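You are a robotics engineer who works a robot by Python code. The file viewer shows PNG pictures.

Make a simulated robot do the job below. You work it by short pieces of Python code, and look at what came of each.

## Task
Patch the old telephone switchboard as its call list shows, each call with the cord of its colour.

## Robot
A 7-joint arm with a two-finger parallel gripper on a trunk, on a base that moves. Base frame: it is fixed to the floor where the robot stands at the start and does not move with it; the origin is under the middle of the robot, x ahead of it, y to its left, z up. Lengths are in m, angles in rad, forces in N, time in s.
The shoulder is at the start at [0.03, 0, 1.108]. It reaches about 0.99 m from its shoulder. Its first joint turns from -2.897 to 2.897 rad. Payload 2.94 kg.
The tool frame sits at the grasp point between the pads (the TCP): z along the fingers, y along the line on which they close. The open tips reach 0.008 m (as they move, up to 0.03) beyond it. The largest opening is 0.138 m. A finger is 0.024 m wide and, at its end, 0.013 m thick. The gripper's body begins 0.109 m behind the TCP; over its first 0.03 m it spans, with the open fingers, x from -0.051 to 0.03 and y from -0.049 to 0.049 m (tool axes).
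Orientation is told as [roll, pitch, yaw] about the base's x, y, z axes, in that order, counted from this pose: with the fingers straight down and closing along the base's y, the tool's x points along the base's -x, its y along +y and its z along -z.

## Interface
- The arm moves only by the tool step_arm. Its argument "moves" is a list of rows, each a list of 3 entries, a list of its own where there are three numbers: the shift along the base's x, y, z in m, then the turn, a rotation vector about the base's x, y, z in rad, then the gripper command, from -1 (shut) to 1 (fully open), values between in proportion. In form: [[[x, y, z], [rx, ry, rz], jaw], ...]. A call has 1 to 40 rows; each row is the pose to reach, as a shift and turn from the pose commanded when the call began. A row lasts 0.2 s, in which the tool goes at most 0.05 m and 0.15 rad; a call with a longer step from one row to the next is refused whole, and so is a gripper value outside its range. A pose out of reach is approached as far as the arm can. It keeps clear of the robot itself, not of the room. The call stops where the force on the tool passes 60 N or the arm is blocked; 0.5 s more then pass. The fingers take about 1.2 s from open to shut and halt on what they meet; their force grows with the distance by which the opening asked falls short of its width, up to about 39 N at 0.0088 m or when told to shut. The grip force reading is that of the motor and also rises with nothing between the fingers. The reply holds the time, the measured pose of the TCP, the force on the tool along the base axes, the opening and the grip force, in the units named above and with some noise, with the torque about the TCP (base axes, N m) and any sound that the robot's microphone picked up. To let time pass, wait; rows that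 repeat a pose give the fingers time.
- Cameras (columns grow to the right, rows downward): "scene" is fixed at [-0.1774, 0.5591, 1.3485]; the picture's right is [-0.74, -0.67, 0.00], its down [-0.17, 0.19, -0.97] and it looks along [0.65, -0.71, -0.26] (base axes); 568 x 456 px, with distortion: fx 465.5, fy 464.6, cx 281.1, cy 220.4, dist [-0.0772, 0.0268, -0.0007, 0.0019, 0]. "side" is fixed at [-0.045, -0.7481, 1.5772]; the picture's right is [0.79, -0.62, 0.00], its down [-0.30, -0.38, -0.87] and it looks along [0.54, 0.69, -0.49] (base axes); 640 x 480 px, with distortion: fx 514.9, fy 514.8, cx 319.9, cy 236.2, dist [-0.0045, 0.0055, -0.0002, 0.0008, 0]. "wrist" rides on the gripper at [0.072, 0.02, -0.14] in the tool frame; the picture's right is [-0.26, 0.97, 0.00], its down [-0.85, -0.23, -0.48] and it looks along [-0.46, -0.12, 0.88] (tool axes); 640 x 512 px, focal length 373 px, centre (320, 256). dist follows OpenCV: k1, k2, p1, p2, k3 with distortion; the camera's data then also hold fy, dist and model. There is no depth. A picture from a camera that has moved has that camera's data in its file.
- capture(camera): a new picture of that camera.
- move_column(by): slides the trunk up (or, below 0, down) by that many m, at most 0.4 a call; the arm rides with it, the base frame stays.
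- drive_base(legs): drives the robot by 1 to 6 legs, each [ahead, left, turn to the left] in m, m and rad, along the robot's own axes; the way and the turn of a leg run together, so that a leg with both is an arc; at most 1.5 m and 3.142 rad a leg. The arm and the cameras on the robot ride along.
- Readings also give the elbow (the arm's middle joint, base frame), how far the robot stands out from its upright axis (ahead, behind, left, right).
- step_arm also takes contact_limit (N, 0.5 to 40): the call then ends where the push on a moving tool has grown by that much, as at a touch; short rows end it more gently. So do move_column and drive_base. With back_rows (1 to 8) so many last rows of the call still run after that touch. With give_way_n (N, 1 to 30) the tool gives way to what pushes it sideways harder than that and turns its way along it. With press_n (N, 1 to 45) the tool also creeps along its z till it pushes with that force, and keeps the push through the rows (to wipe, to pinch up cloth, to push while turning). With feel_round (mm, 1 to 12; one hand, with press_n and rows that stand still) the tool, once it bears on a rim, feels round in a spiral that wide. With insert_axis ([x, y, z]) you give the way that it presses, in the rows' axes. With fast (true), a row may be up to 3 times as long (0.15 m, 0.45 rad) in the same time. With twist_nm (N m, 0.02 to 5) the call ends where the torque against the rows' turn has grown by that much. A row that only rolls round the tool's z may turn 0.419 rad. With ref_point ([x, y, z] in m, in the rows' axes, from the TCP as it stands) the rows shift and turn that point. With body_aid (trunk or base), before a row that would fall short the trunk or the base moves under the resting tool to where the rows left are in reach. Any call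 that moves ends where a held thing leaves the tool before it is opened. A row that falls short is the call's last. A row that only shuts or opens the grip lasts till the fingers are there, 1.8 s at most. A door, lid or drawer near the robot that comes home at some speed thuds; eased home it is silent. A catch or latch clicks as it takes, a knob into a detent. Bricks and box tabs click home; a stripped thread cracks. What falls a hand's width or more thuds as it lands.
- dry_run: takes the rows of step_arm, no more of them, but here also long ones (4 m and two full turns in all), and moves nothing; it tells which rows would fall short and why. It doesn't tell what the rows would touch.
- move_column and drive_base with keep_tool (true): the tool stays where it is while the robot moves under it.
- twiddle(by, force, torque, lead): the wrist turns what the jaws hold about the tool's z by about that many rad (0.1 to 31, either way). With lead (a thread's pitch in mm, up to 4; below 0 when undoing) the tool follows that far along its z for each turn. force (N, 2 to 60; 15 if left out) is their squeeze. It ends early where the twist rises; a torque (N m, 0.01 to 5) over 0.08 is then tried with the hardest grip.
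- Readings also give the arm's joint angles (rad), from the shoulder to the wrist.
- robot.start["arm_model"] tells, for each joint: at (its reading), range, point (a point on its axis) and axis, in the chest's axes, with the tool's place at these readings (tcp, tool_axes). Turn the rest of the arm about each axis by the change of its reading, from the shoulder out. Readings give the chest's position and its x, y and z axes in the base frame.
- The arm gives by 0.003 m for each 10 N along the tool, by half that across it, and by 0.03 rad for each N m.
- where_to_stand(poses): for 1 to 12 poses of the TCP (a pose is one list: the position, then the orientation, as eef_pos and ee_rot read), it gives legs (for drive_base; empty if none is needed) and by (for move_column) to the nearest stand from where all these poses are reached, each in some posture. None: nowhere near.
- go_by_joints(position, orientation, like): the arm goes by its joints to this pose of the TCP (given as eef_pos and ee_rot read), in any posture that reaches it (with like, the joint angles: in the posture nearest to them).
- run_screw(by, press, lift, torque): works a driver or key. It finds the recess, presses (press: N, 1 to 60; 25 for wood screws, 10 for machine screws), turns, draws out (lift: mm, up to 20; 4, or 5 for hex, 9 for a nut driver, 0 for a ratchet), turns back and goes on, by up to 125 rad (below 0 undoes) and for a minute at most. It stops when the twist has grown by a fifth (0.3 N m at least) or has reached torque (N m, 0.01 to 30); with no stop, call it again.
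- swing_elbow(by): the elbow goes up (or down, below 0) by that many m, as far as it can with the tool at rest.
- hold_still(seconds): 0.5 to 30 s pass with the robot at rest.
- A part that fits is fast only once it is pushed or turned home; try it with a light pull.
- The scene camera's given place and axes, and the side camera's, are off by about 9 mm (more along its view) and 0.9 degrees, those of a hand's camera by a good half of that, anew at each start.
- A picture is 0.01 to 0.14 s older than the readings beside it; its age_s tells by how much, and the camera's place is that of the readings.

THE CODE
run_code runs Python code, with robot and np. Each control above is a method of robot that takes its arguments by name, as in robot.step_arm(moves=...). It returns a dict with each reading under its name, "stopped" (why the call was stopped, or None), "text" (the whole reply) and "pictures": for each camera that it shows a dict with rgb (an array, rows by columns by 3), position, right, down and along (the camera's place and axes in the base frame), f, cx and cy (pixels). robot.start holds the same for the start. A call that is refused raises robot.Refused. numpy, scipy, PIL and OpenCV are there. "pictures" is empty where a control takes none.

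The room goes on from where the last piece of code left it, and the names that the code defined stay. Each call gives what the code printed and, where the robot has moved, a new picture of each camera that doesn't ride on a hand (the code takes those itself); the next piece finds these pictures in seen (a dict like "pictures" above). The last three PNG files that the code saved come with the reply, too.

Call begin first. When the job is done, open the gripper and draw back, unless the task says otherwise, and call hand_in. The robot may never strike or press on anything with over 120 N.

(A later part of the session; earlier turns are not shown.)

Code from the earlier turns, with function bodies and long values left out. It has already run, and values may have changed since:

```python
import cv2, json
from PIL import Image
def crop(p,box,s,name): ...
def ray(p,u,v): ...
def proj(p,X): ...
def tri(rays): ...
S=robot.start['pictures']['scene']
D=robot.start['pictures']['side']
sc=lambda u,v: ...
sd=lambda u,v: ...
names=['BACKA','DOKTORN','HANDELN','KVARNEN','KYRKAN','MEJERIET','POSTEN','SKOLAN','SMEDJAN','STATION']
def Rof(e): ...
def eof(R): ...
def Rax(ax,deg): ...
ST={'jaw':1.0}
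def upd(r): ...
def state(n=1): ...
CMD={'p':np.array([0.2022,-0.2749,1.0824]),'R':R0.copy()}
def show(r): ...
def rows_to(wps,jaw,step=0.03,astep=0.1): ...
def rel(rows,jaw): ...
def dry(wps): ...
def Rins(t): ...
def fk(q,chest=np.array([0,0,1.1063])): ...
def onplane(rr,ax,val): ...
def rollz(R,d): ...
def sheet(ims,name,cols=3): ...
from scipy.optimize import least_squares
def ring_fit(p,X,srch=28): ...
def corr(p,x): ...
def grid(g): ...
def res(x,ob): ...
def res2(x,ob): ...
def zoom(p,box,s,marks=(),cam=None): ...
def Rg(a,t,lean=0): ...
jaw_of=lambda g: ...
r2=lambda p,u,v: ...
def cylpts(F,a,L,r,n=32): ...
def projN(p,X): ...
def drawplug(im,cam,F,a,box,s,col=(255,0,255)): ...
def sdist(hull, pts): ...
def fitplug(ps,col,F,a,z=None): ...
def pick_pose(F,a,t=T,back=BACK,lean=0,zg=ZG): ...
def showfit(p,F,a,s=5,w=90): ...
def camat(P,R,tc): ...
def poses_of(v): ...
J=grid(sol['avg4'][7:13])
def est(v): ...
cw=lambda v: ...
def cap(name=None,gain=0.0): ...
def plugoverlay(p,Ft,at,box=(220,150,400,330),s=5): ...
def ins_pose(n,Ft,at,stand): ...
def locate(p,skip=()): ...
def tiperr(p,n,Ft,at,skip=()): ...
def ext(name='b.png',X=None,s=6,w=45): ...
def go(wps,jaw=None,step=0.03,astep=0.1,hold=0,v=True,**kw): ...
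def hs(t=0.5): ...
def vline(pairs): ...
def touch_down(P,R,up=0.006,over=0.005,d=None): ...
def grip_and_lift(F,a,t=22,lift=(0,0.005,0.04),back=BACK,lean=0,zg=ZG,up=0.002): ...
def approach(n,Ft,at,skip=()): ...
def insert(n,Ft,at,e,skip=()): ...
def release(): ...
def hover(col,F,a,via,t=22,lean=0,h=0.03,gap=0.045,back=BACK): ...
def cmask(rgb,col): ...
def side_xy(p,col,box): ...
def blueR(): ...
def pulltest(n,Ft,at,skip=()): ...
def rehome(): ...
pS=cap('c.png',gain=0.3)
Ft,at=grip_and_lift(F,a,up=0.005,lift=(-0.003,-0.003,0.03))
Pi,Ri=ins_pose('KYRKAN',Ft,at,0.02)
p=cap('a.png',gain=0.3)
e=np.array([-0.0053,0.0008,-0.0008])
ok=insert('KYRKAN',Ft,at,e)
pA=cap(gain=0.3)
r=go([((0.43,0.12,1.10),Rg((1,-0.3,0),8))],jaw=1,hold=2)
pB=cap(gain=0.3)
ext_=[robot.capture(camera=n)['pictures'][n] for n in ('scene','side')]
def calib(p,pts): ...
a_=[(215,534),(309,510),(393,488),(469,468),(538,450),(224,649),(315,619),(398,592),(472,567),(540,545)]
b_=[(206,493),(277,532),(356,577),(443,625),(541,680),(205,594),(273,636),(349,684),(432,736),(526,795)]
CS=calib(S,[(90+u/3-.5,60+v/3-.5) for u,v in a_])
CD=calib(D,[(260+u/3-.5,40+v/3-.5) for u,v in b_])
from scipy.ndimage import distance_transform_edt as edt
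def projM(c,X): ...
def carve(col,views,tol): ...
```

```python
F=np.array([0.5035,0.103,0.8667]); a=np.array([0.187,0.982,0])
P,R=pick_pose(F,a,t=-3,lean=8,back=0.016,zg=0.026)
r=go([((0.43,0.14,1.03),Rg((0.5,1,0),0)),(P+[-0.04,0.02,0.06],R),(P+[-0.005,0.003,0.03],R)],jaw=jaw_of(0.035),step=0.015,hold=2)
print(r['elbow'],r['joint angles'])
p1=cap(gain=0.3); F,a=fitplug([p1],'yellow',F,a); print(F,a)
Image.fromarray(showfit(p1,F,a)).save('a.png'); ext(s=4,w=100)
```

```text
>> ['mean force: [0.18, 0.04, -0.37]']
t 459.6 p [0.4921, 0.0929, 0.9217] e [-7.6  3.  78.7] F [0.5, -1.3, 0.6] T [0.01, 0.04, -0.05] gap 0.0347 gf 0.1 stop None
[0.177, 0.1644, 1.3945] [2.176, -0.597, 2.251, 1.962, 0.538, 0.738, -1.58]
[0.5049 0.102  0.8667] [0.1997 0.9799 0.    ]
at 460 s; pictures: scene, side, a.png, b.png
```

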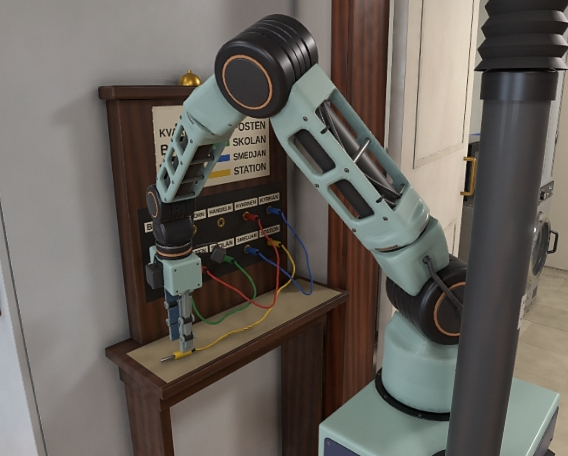

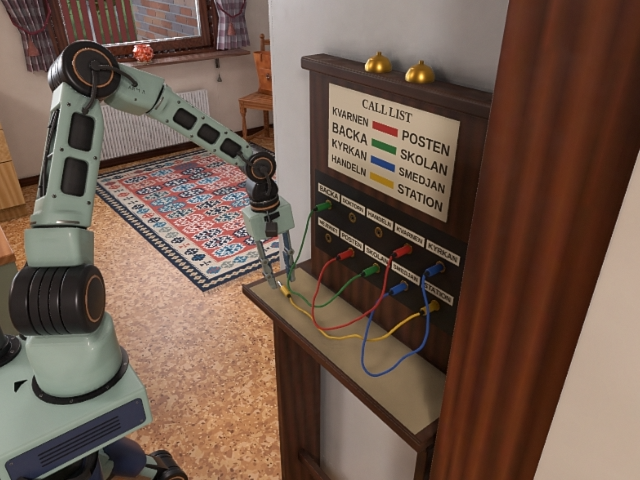

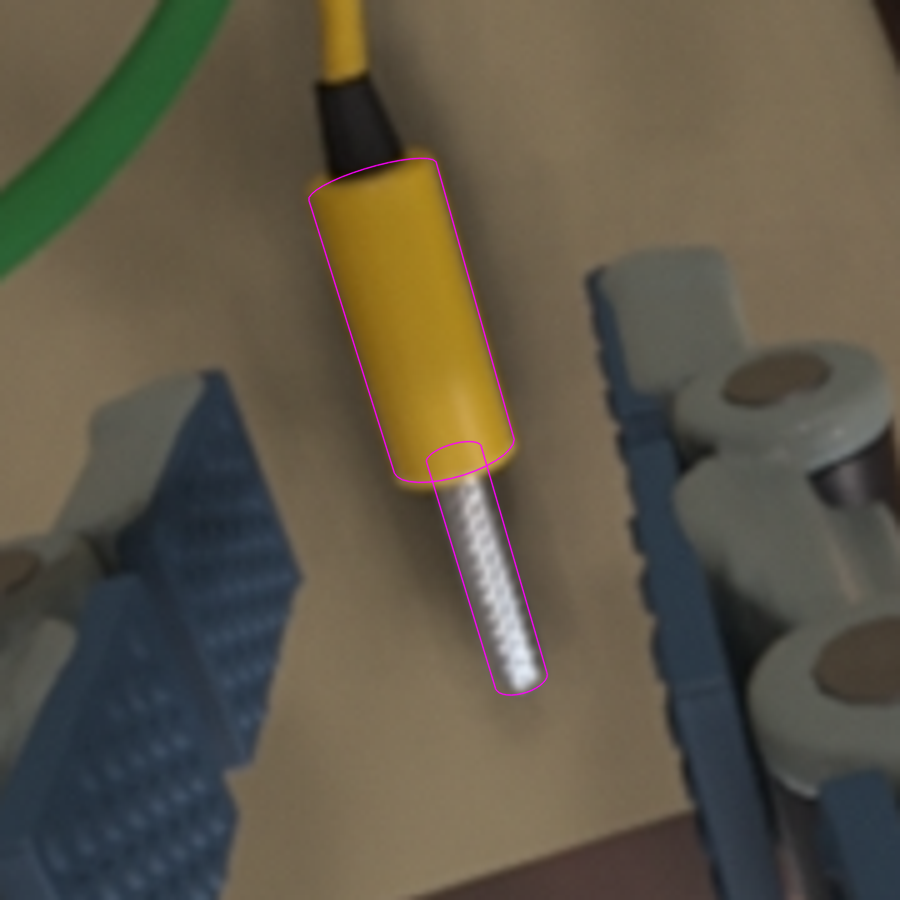

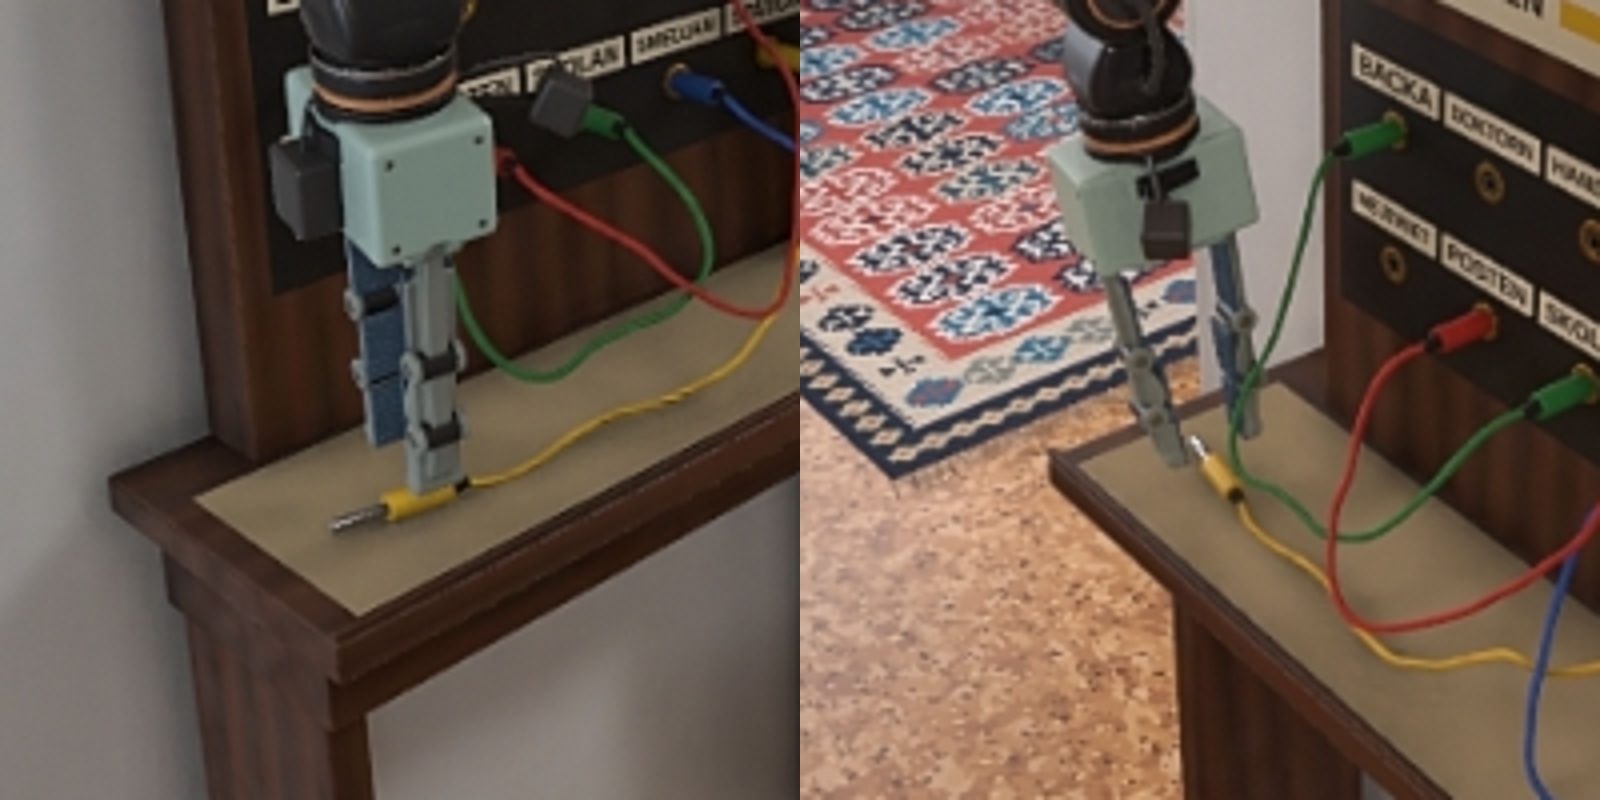

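```python
P,R=pick_pose(F,a,t=-3,lean=8,back=0.016,zg=0.026)
r=go([(P-R[:,2]*0.017,R)],jaw=jaw_of(0.0215),step=0.005,hold=2)
r=touch_down(P,R,up=0.005,d=R[:,2])
r=go([(CMD['p']+[0,0,0.0002],CMD['R'])],jaw=jaw_of(0.009),hold=4)
p1=cap(gain=0.3); Pg,Rgr=est(p1); Ft_g=Rgr.T@(F-Pg); at_g=Rgr.T@a; Ft_g[1]=0; at_g[1]=0; print(Ft_g,at_g)
a2=np.array([0.2,1.,0]);a2/=np.linalg.norm(a2); F2=np.array([0.477,0.120,0.8667]); R2=Rg(a2,-3); P2=F2-R2@Ft_g
r=go([(CMD['p']+[-0.005,0.003,0.012],CMD['R']),(P2+[0,0,0.01],R2)],step=0.005,astep=0.04,hold=1)
r=touch_down(P2,R2,up=0.004,over=0.002)
r=go([(CMD['p']+[0,0,0.0003],CMD['R'])],jaw=jaw_of(0.0205),hold=5)
p2=cap(gain=0.3); F,a=fitplug([p2],'yellow',F2,a2); print(F,a)
Image.fromarray(showfit(p2,F,a)).save('a.png'); ext(s=4,w=100)
P,R=pick_pose(F2,a2); Pm,Rm=pick_pose(F2,a2,t=10,zg=0.025)
dry([(Pm+[0,0,0.001],Rm),(P+[0,0,0.002],R)]); print(r['joint angles'])
```

```text
>> ['mean force: [-0.23, 0.09, -0.11]']
t 460.7 p [0.496, 0.0878, 0.909] e [-8.1  3.1 78.2] F [-0.5, -0.2, 0.3] T [-0.02, 0.02, 0.01] gap 0.0217 gf 0.0 stop None
stopped True at [0.4985 0.0884 0.892 ] rel 0.40779323308451276 [0.6, 0.8, 0.9]
  >> ['mean force: [-0.06, -0.06, -0.27]']
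t 465.8 p [0.4982, 0.0881, 0.8919] e [-8.   3.  78.3] F [-0.4, -0.5, 0.0] T [-0.01, 0.0, 0.02] gap 0.0141 gf 17.9 stop None
[-0.0158  0.      0.0245] [-0.9987  0.     -0.0518]
t 467.8 p [0.4744, 0.1053, 0.902] e [-0.2  3.  78.7] F [0.3, 0.3, 0.8] T [0.0, -0.01, 0.05] gap 0.0141 gf 18.2 stop None
stopped True at [0.4742 0.1058 0.8924] rel -0.3732247664076649 [1.2, -0.1, 0.1]
  >> ['mean force: [-0.14, 0.15, 0.34]']
t 472.2 p [0.4745, 0.1049, 0.892] e [-0.3  3.  78.7] F [-0.5, 0.9, 0.0] T [0.01, -0.01, 0.01] gap 0.0201 gf 0.0 stop None
[0.471  0.1025 0.8667] [0.029  0.9996 0.    ]
every row is in reach
[2.196, -0.709, 2.248, 1.911, 0.651, 0.871, -1.651]
at 472 s; pictures: scene, side, a.png, b.png
```

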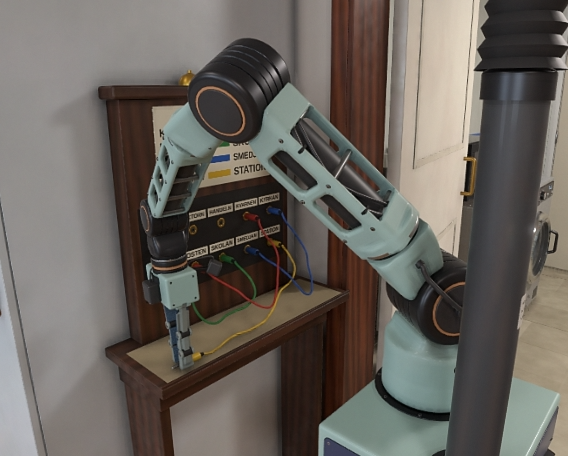

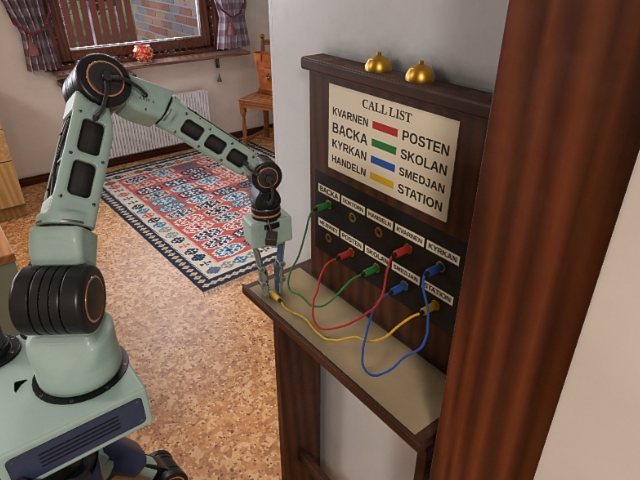

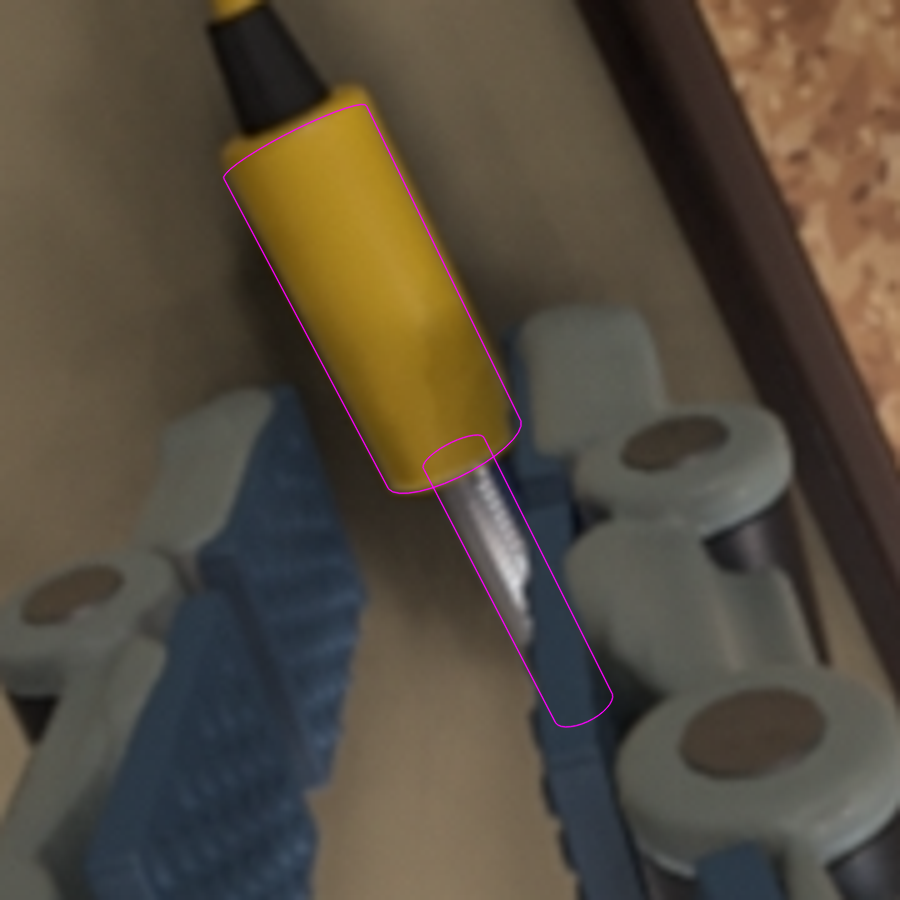

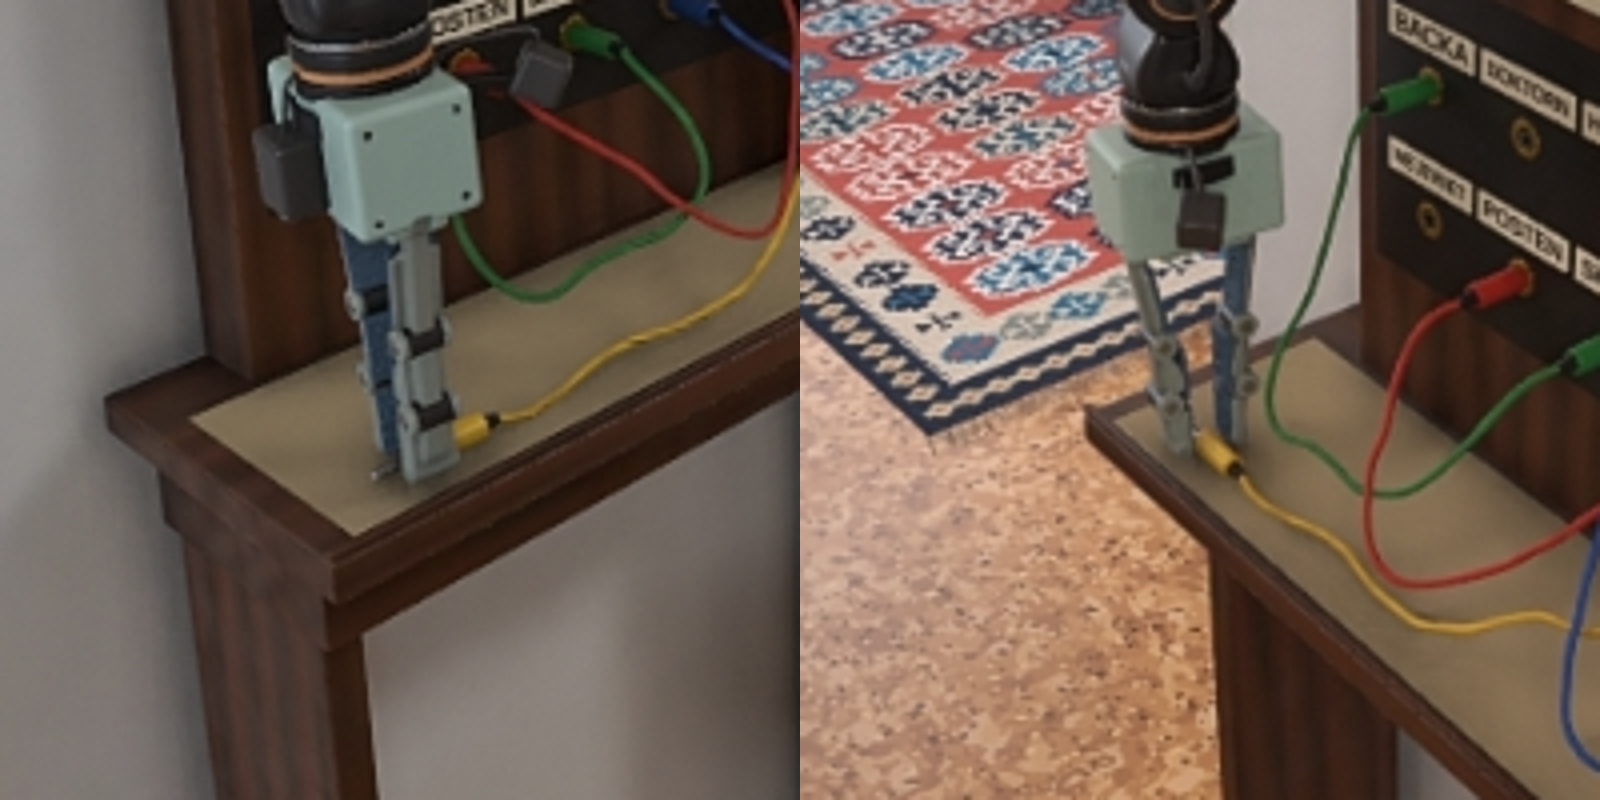

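```python
a3=np.array([0.1,1.,0]);a3/=np.linalg.norm(a3); F3=np.array([0.4725,0.1022,0.8667])
P0,R0_=pick_pose(F3,a3,t=-3,zg=0.025); Pm,Rm=pick_pose(F3,a3,t=10,zg=0.025); P,R=pick_pose(F3,a3)
r=go([(P0+[0,0,0.001],R0_),(Pm+[0,0,0.001],Rm),(P+[0,0,0.002],R)],jaw=jaw_of(0.0215),step=0.003,astep=0.04,hold=2); print(r['joint angles'])
p2=cap(gain=0.3); F,a=fitplug([p2],'yellow',F3,a3); print(F,a)
Image.fromarray(showfit(p2,F,a)).save('a.png'); ext(s=4,w=100)
```

```text
>> ['mean force: [0.14, -0.27, 0.17]']
t 476.7 p [0.4703, 0.0754, 0.894] e [ -0.1 -21.9  84.3] F [0.8, -0.7, -0.7] T [0.03, 0.02, -0.04] gap 0.0217 gf 0.1 stop None
[2.414, -0.747, 2.142, 2.032, 1.19, 1.124, -2.429]
[0.4716 0.0999 0.8667] [0.0321 0.9995 0.    ]
at 477 s; pictures: scene, side, a.png, b.png
```

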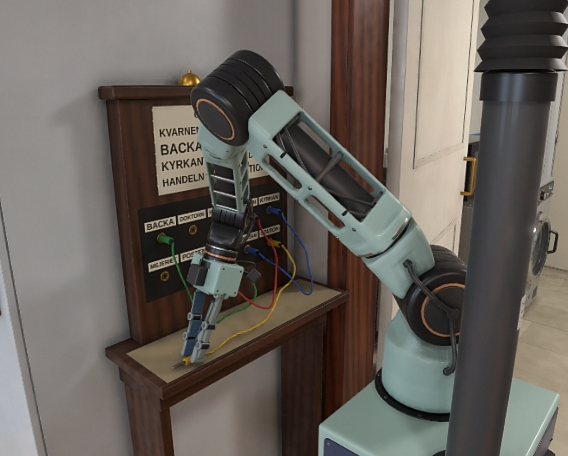

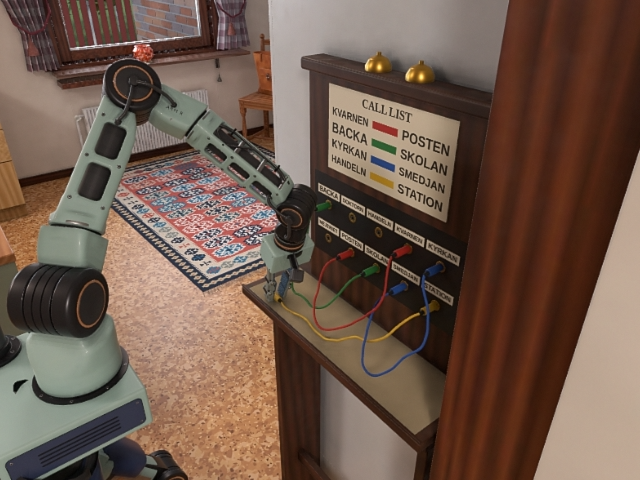

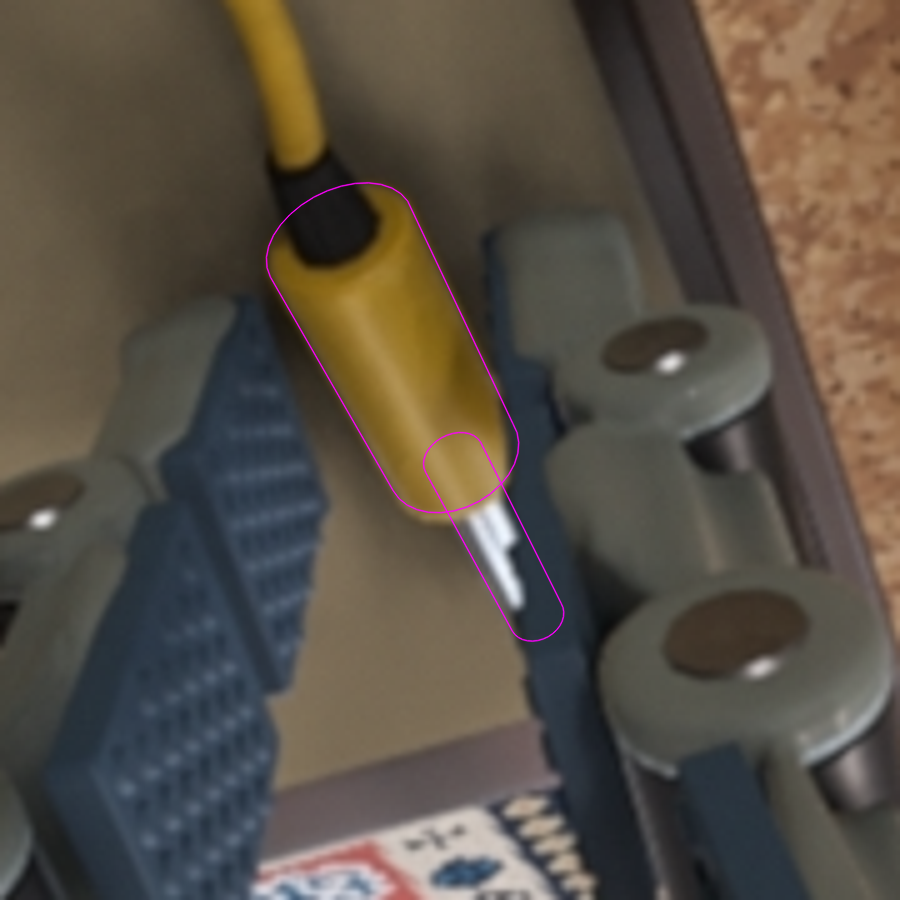

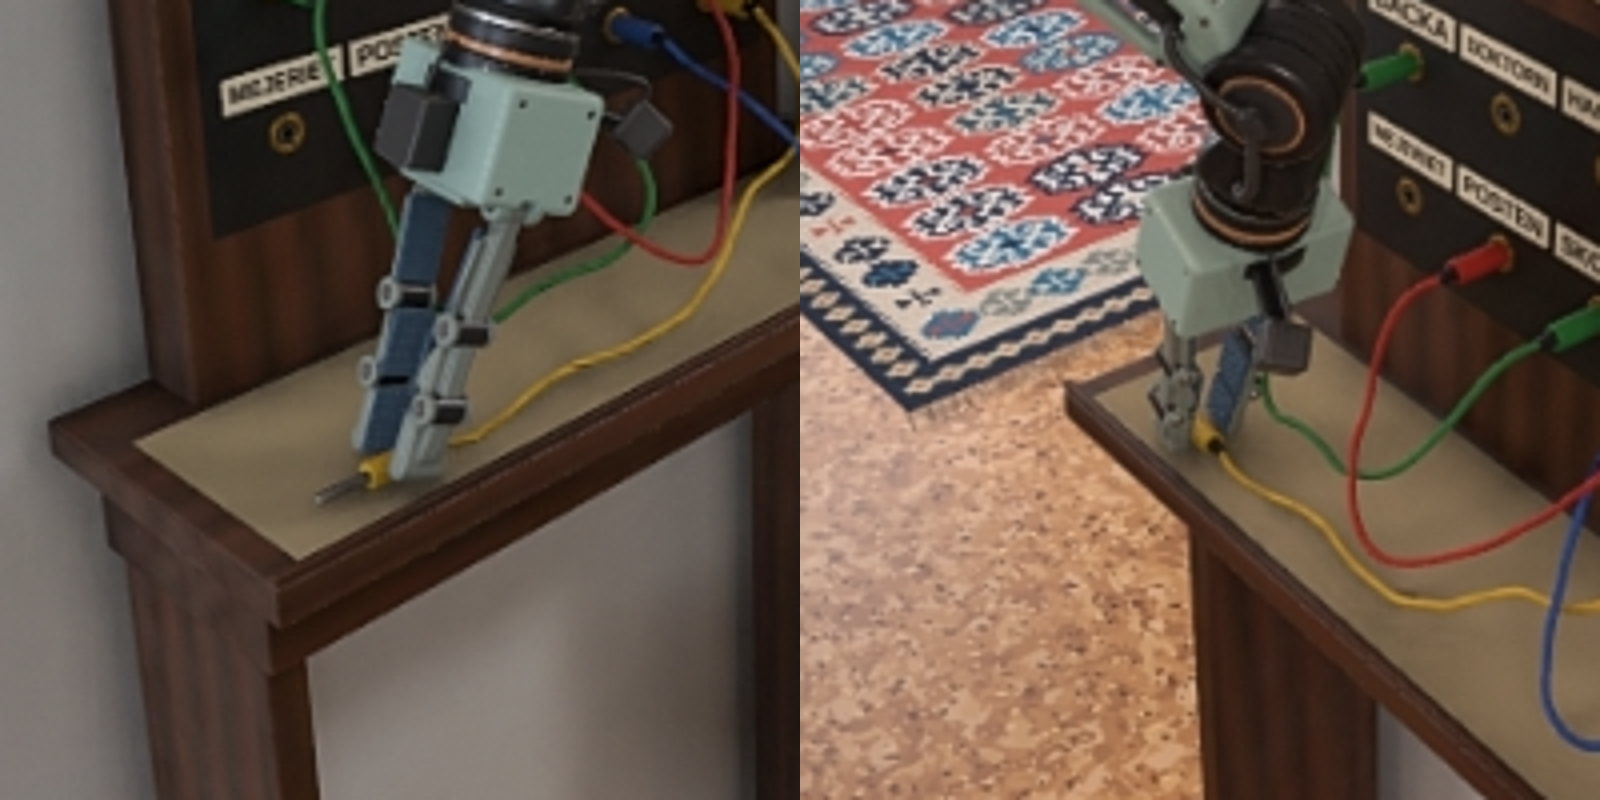

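```python
F3=np.array([0.4728,0.1005,0.8667])
Ft,at=grip_and_lift(F3,a3,up=0.002,lift=(-0.003,-0.004,0.025))
Pi,Ri=ins_pose('HANDELN',Ft,at,0.02); print(Pi)
wp=[((0.42,0.05,0.93),Rg((0.15,1,0),20)),((0.37,-0.02,0.97),Rg((0.3,1,0),14)),((0.36,-0.08,1.05),Rg((0.8,1,0),8)),((0.40,-0.11,1.11),Rg((1,0.3,0),10)),((0.47,-0.11,1.115),Ri),(Pi,Ri)]
dry(wp)
```

```text
stopped True at [0.4701 0.0736 0.892 ] rel -0.49591334595899816 [0.6, 0.8, 1.0]
  >> ['mean force: [-0.15, 0.05, -0.07]']
t 480.4 p [0.4696, 0.0753, 0.8917] e [ -0.1 -22.   84.3] F [-0.4, 0.2, 0.6] T [-0.02, -0.04, 0.01] gap 0.014 gf 38.6 stop None
Ft [-0.0158  0.      0.0331] at [-0.9271  0.      0.3748]
  >> ['mean force: [-0.11, 0.25, 0.02]']
t 481.7 p [0.4675, 0.0689, 0.9165] e [ -0.1 -22.   84.3] F [-0.2, -0.5, -0.3] T [0.01, 0.01, -0.01] gap 0.014 gf 38.6 stop None
[ 0.5205 -0.1106  1.1042]
every row is in reach
at 482 s; pictures: scene, side, a.png
```

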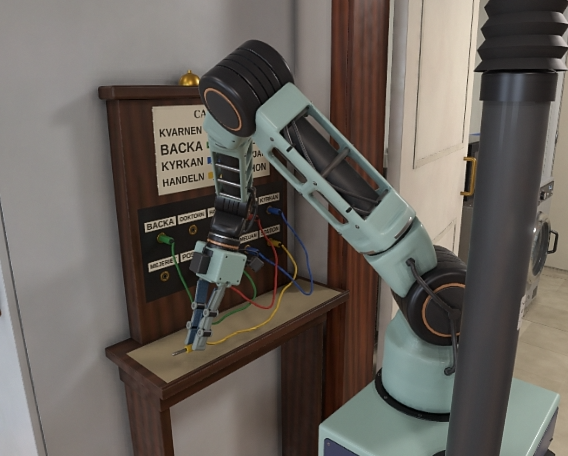

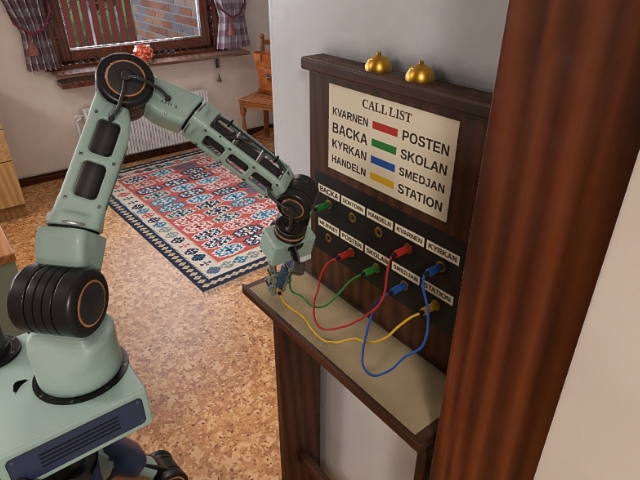

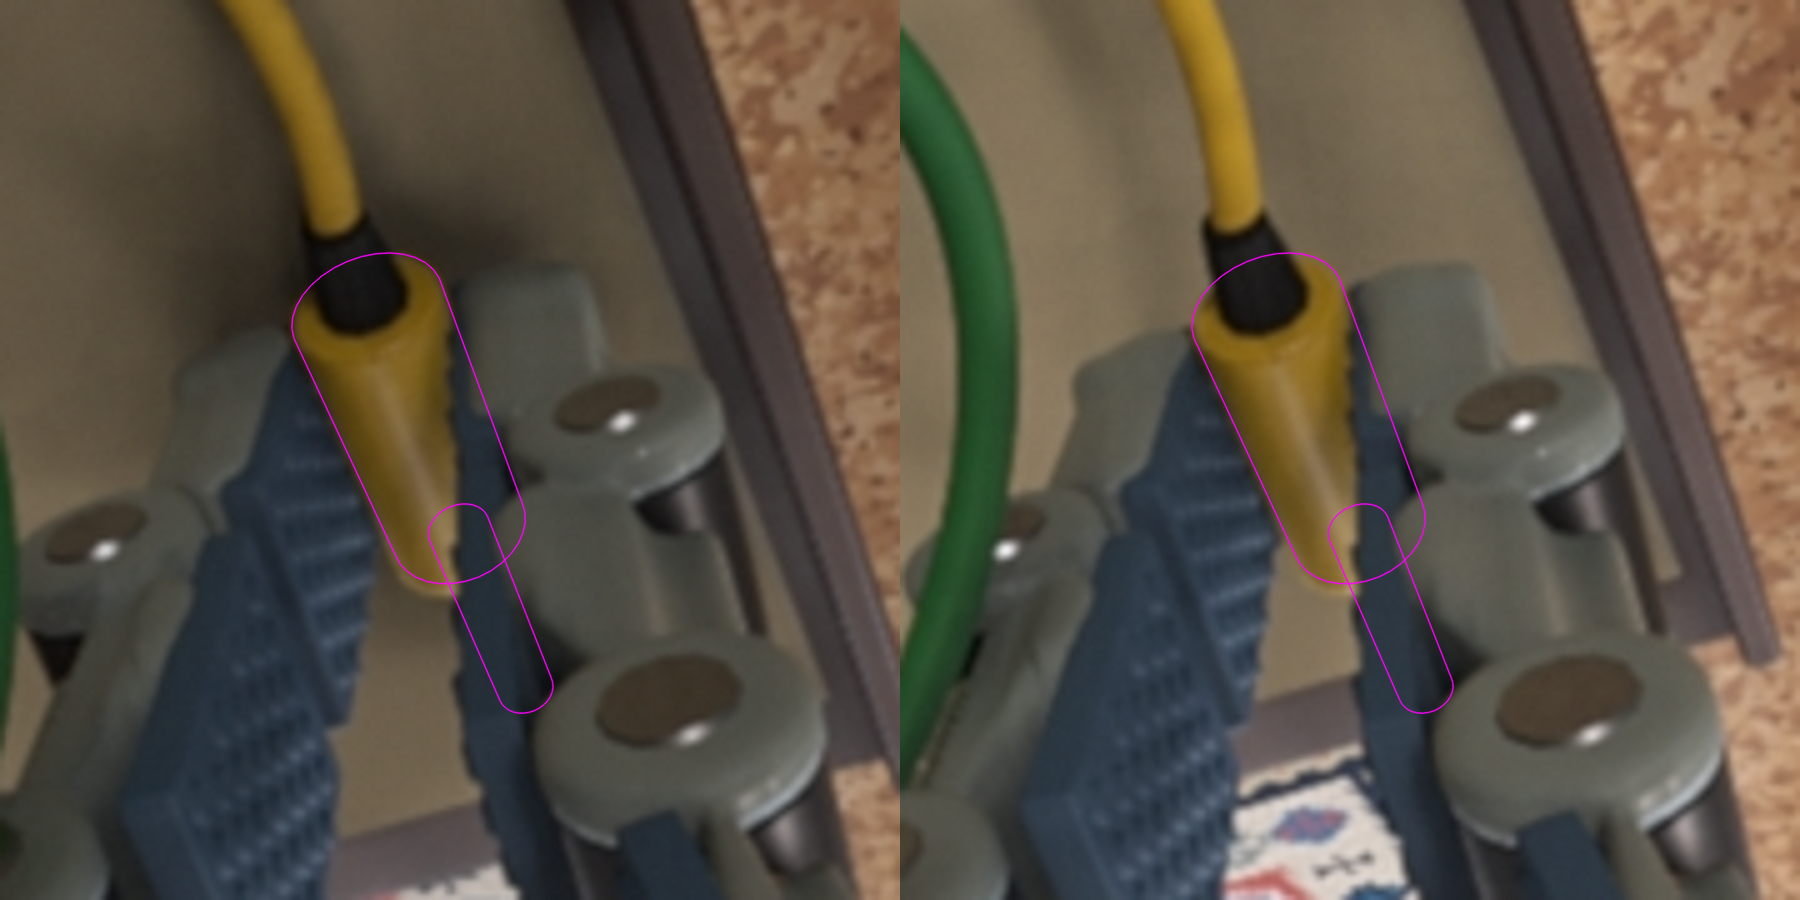

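```python
Ft=Ft+at*0.001
Pi,Ri=ins_pose('HANDELN',Ft,at,0.02)
wp=[((0.42,0.06,0.93),Rg((0.15,1,0),20)),((0.37,-0.02,0.97),Rg((0.3,1,0),14)),((0.36,-0.10,1.05),Rg((0.8,1,0),8)),((0.40,-0.13,1.10),Rg((1,0.3,0),10))]
r=go(wp,step=0.012,astep=0.06,hold=2); print(r['elbow'],r['joint angles'])
p=cap('a.png',gain=0.3)
```

```text
>> ['mean force: [0.07, 0.05, -0.12]']
t 489.2 p [0.3992, -0.1293, 1.1005] e [ 0.  -9.9 16.8] F [0.8, 0.4, -0.1] T [0.0, 0.04, 0.0] gap 0.014 gf 38.2 stop None
[0.1791, 0.1601, 1.3963] [2.168, -0.667, 1.262, 2.004, 0.813, 1.384, -1.424]
at 489 s; pictures: scene, side, a.png
```

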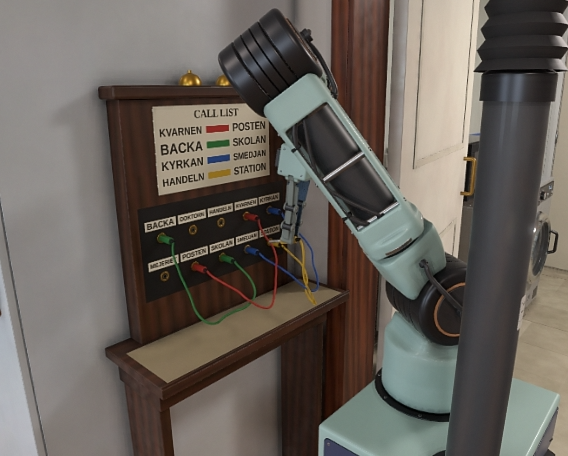

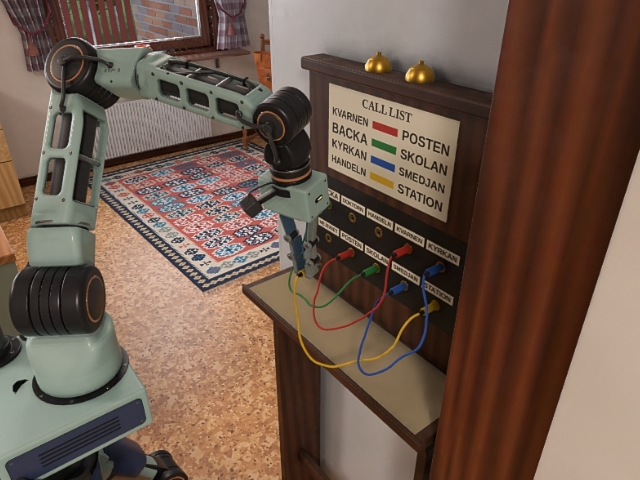

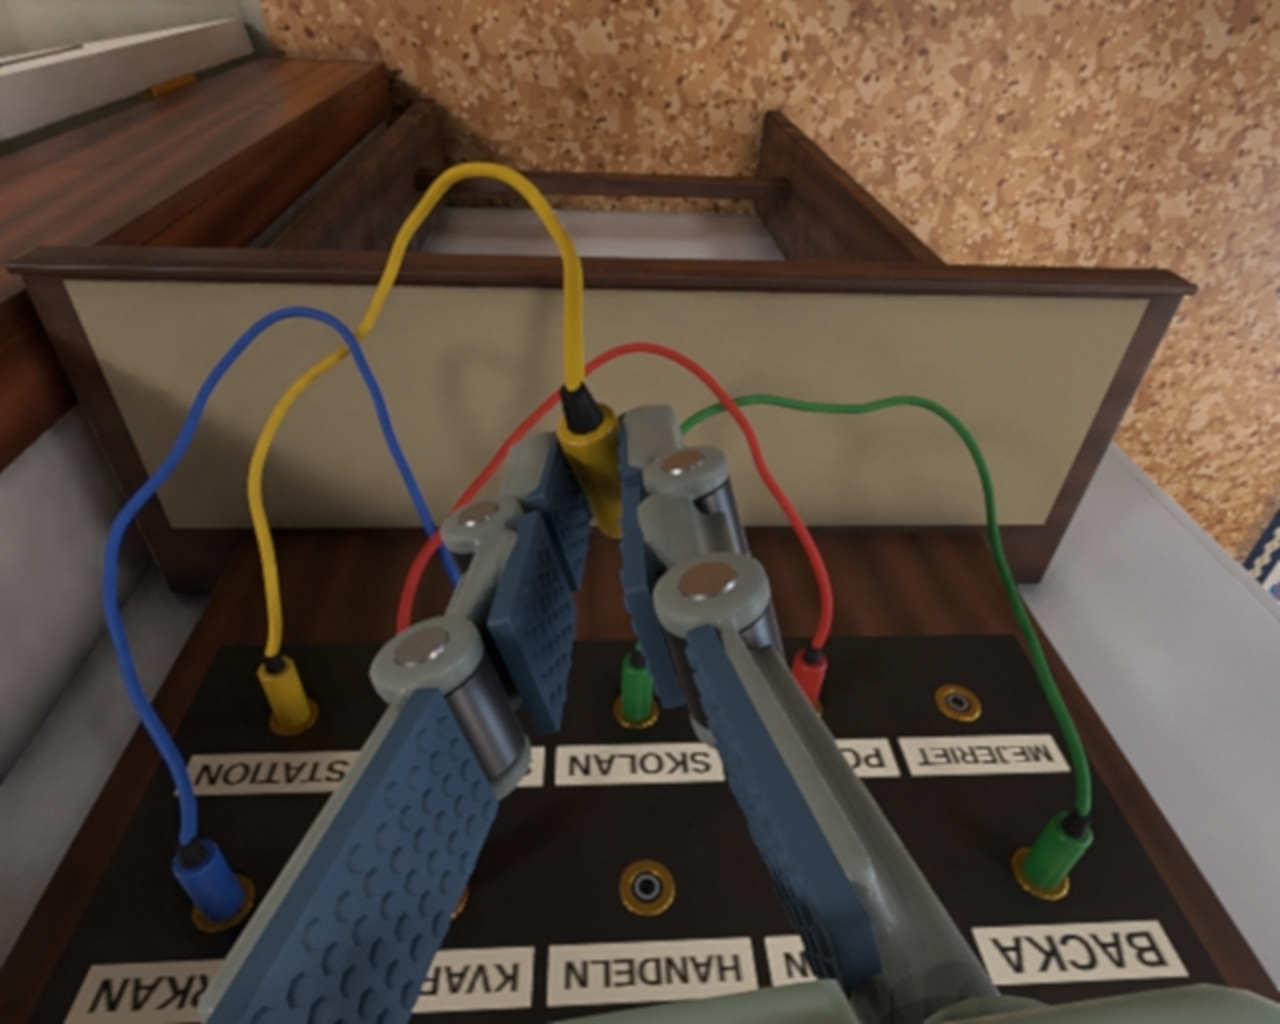

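```python
wp=[((0.47,-0.112,1.108),Ri),(Pi,Ri)]
dry(wp+[(Pi+[0.056,0,0],Ri)])
r=go(wp,step=0.012,astep=0.06,hold=2); print(r['elbow'],r['joint angles'])
e=approach('HANDELN',Ft,at)
print(fk(ST['r']['joint angles'],np.array(ST['r']['chest position']))[2])
```

```text
every row is in reach
  >> ['mean force: [0.73, -0.35, -0.44]']
t 492.1 p [0.5178, -0.1082, 1.1048] e [  0.3 -22.2  -0.3] F [-0.6, 0.1, 0.1] T [-0.01, 0.0, 0.02] gap 0.0134 gf 38.8 stop None
[0.2132, 0.1769, 1.3645] [2.239, -0.789, 1.386, 1.888, 1.121, 1.285, -1.084]
rings ['DOKTORN', 'MEJERIET'] corr [ 0.1311 -0.0475 -0.2951] [-0.058  -0.0786 -0.0168]
tip-jack mm [-21.0199   1.1818   0.2758] axis [ 1.     -0.0039  0.0042]
rings ['DOKTORN', 'MEJERIET'] corr [-0.1461  0.6646 -0.2251] [-0.0643 -0.0665  0.0256]
tip-jack mm [-4.5544  0.1781 -1.1163] axis [ 1.     -0.0032  0.0037]
[[ 0.0298 -0.0012  0.9682]
 [ 0.0298 -0.0012  1.1082]
 [ 0.0803  0.0575  1.1836]
 [ 0.2214  0.1696  1.3629]
 [ 0.3034  0.0872  1.3766]
 [ 0.4318 -0.112   1.3551]
 [ 0.4583 -0.1118  1.2903]]
at 493 s; pictures: scene, side, b.png, a.png
```

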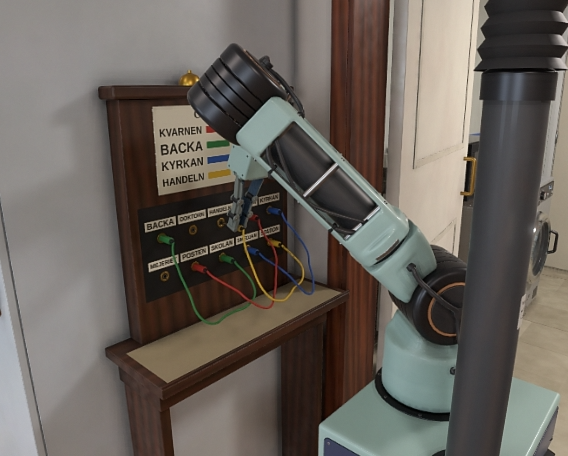

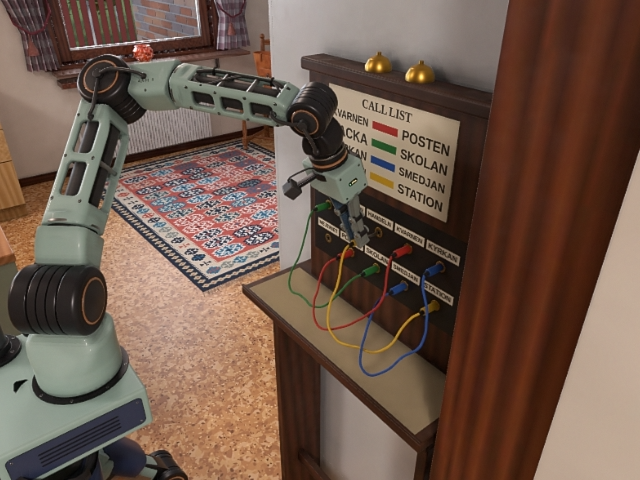

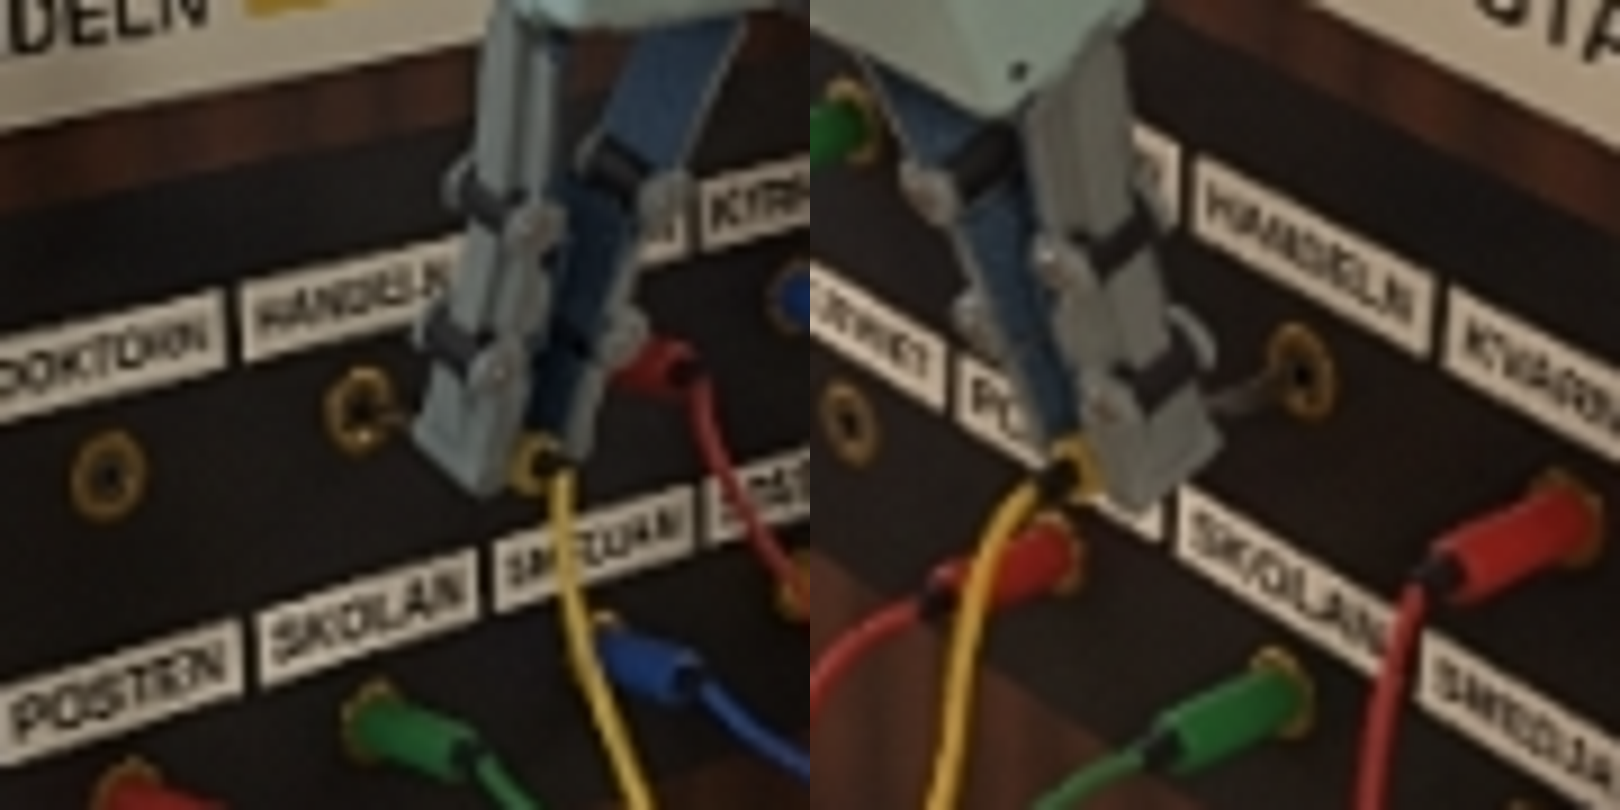

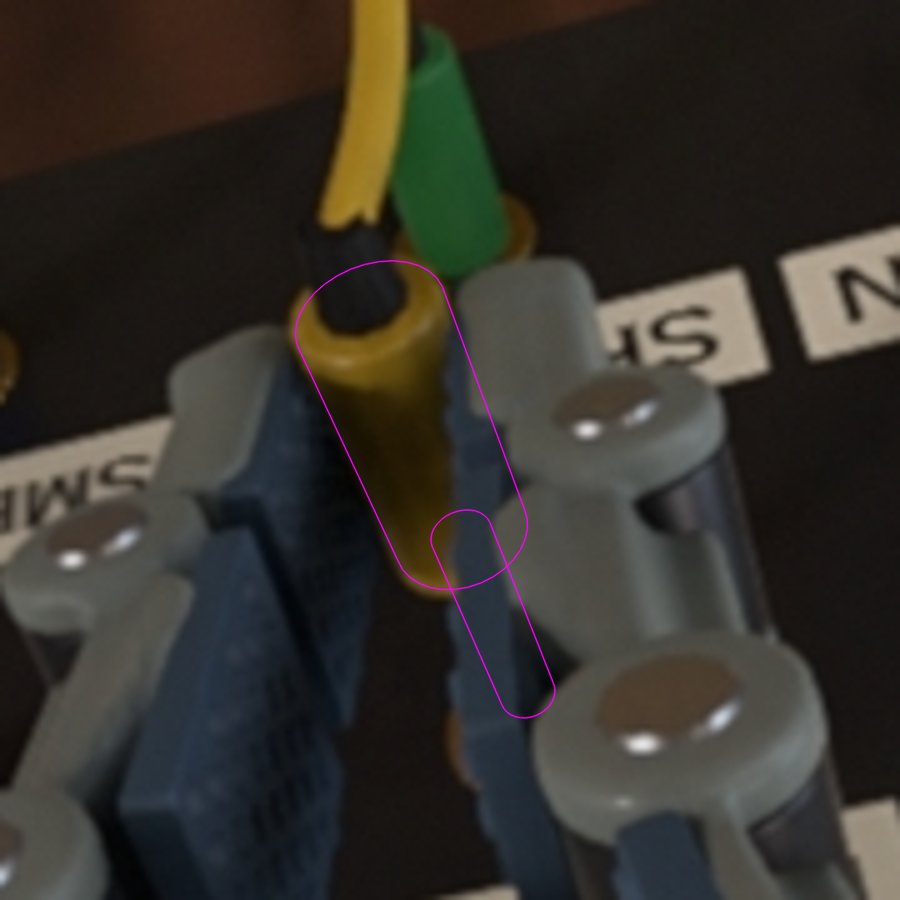

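```python
ok=insert('HANDELN',Ft,at,e)
print('ok',ok)
if ok:
    pulltest('HANDELN',Ft,at)
    rehome()
ext(X=J['HANDELN']-np.array([0.02,0,0]),s=9)
```

```text
t 495.9 p [0.5482, -0.1111, 1.104] e [  0.3 -21.9  -0.2] F [-0.9, 0.9, -3.2] T [0.01, 0.14, 0.08] gap 0.0134 gf 38.5 stop None
depth 0.008445472239669627
t 497.7 p [0.5584, -0.1102, 1.1048] e [  0.4 -21.6  -0.2] F [-6.8, 1.7, -2.6] T [0.03, 0.31, 0.03] gap 0.0144 gf 38.7 stop None
depth 0.020445376240821656
  >> ['heard: snap']
t 500.3 p [0.5707, -0.1106, 1.105] e [  0.6 -21.4  -0.3] F [-16.1, 3.1, 0.5] T [0.09, 0.36, 0.1] gap 0.0144 gf 39.0 stop None
depth 0.036499871564551145
t 500.8 p [0.5707, -0.1106, 1.105] e [  0.6 -21.4  -0.3] F [-16.0, 2.7, 0.4] T [0.08, 0.38, 0.1] gap 0.0144 gf 38.9 stop None
rings ['DOKTORN', 'MEJERIET'] corr [-1.8259  0.2675 -0.7303] [-0.0062  0.0239  0.166 ]
tip-jack mm [30.3859  0.0921 -0.8518] axis [ 1.      0.0008 -0.0089]
ok True
  >> ['mean force: [3.81, 1.62, -2.71]']
t 503.5 p [0.5689, -0.111, 1.105] e [  0.3 -22.2  -0.1] F [4.1, 1.2, -2.6] T [0.03, 0.06, 0.01] gap 0.0144 gf 38.1 stop None
rings ['DOKTORN', 'MEJERIET'] corr [-0.1025  0.551  -0.3119] [-0.0445 -0.1123 -0.0009]
tip-jack mm [29.3918 -0.3218  0.0337] axis [ 1.     -0.0026  0.005 ]
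  >> ['mean force: [-1.47, 2.27, -0.23]']
t 504.8 p [0.569, -0.1111, 1.1051] e [  0.4 -22.1  -0.2] F [-2.2, 2.4, -0.9] T [0.01, 0.05, 0.04] gap 0.0144 gf 38.8 stop None
  >> ['mean force: [-11.6, 4.23, -1.31]']
t 506.3 p [0.5693, -0.1112, 1.1055] e [  0.6 -21.5  -0.2] F [-11.1, 5.2, -1.5] T [0.13, 0.3, 0.11] gap 0.0144 gf 38.9 stop None
t 507.2 p [0.5691, -0.1111, 1.1053] e [  0.5 -21.9  -0.1] F [-5.7, 2.0, -0.9] T [0.05, 0.16, 0.11] gap 0.0144 gf 38.9 stop None
at 507 s; pictures: scene, side, a.png, b.png
```

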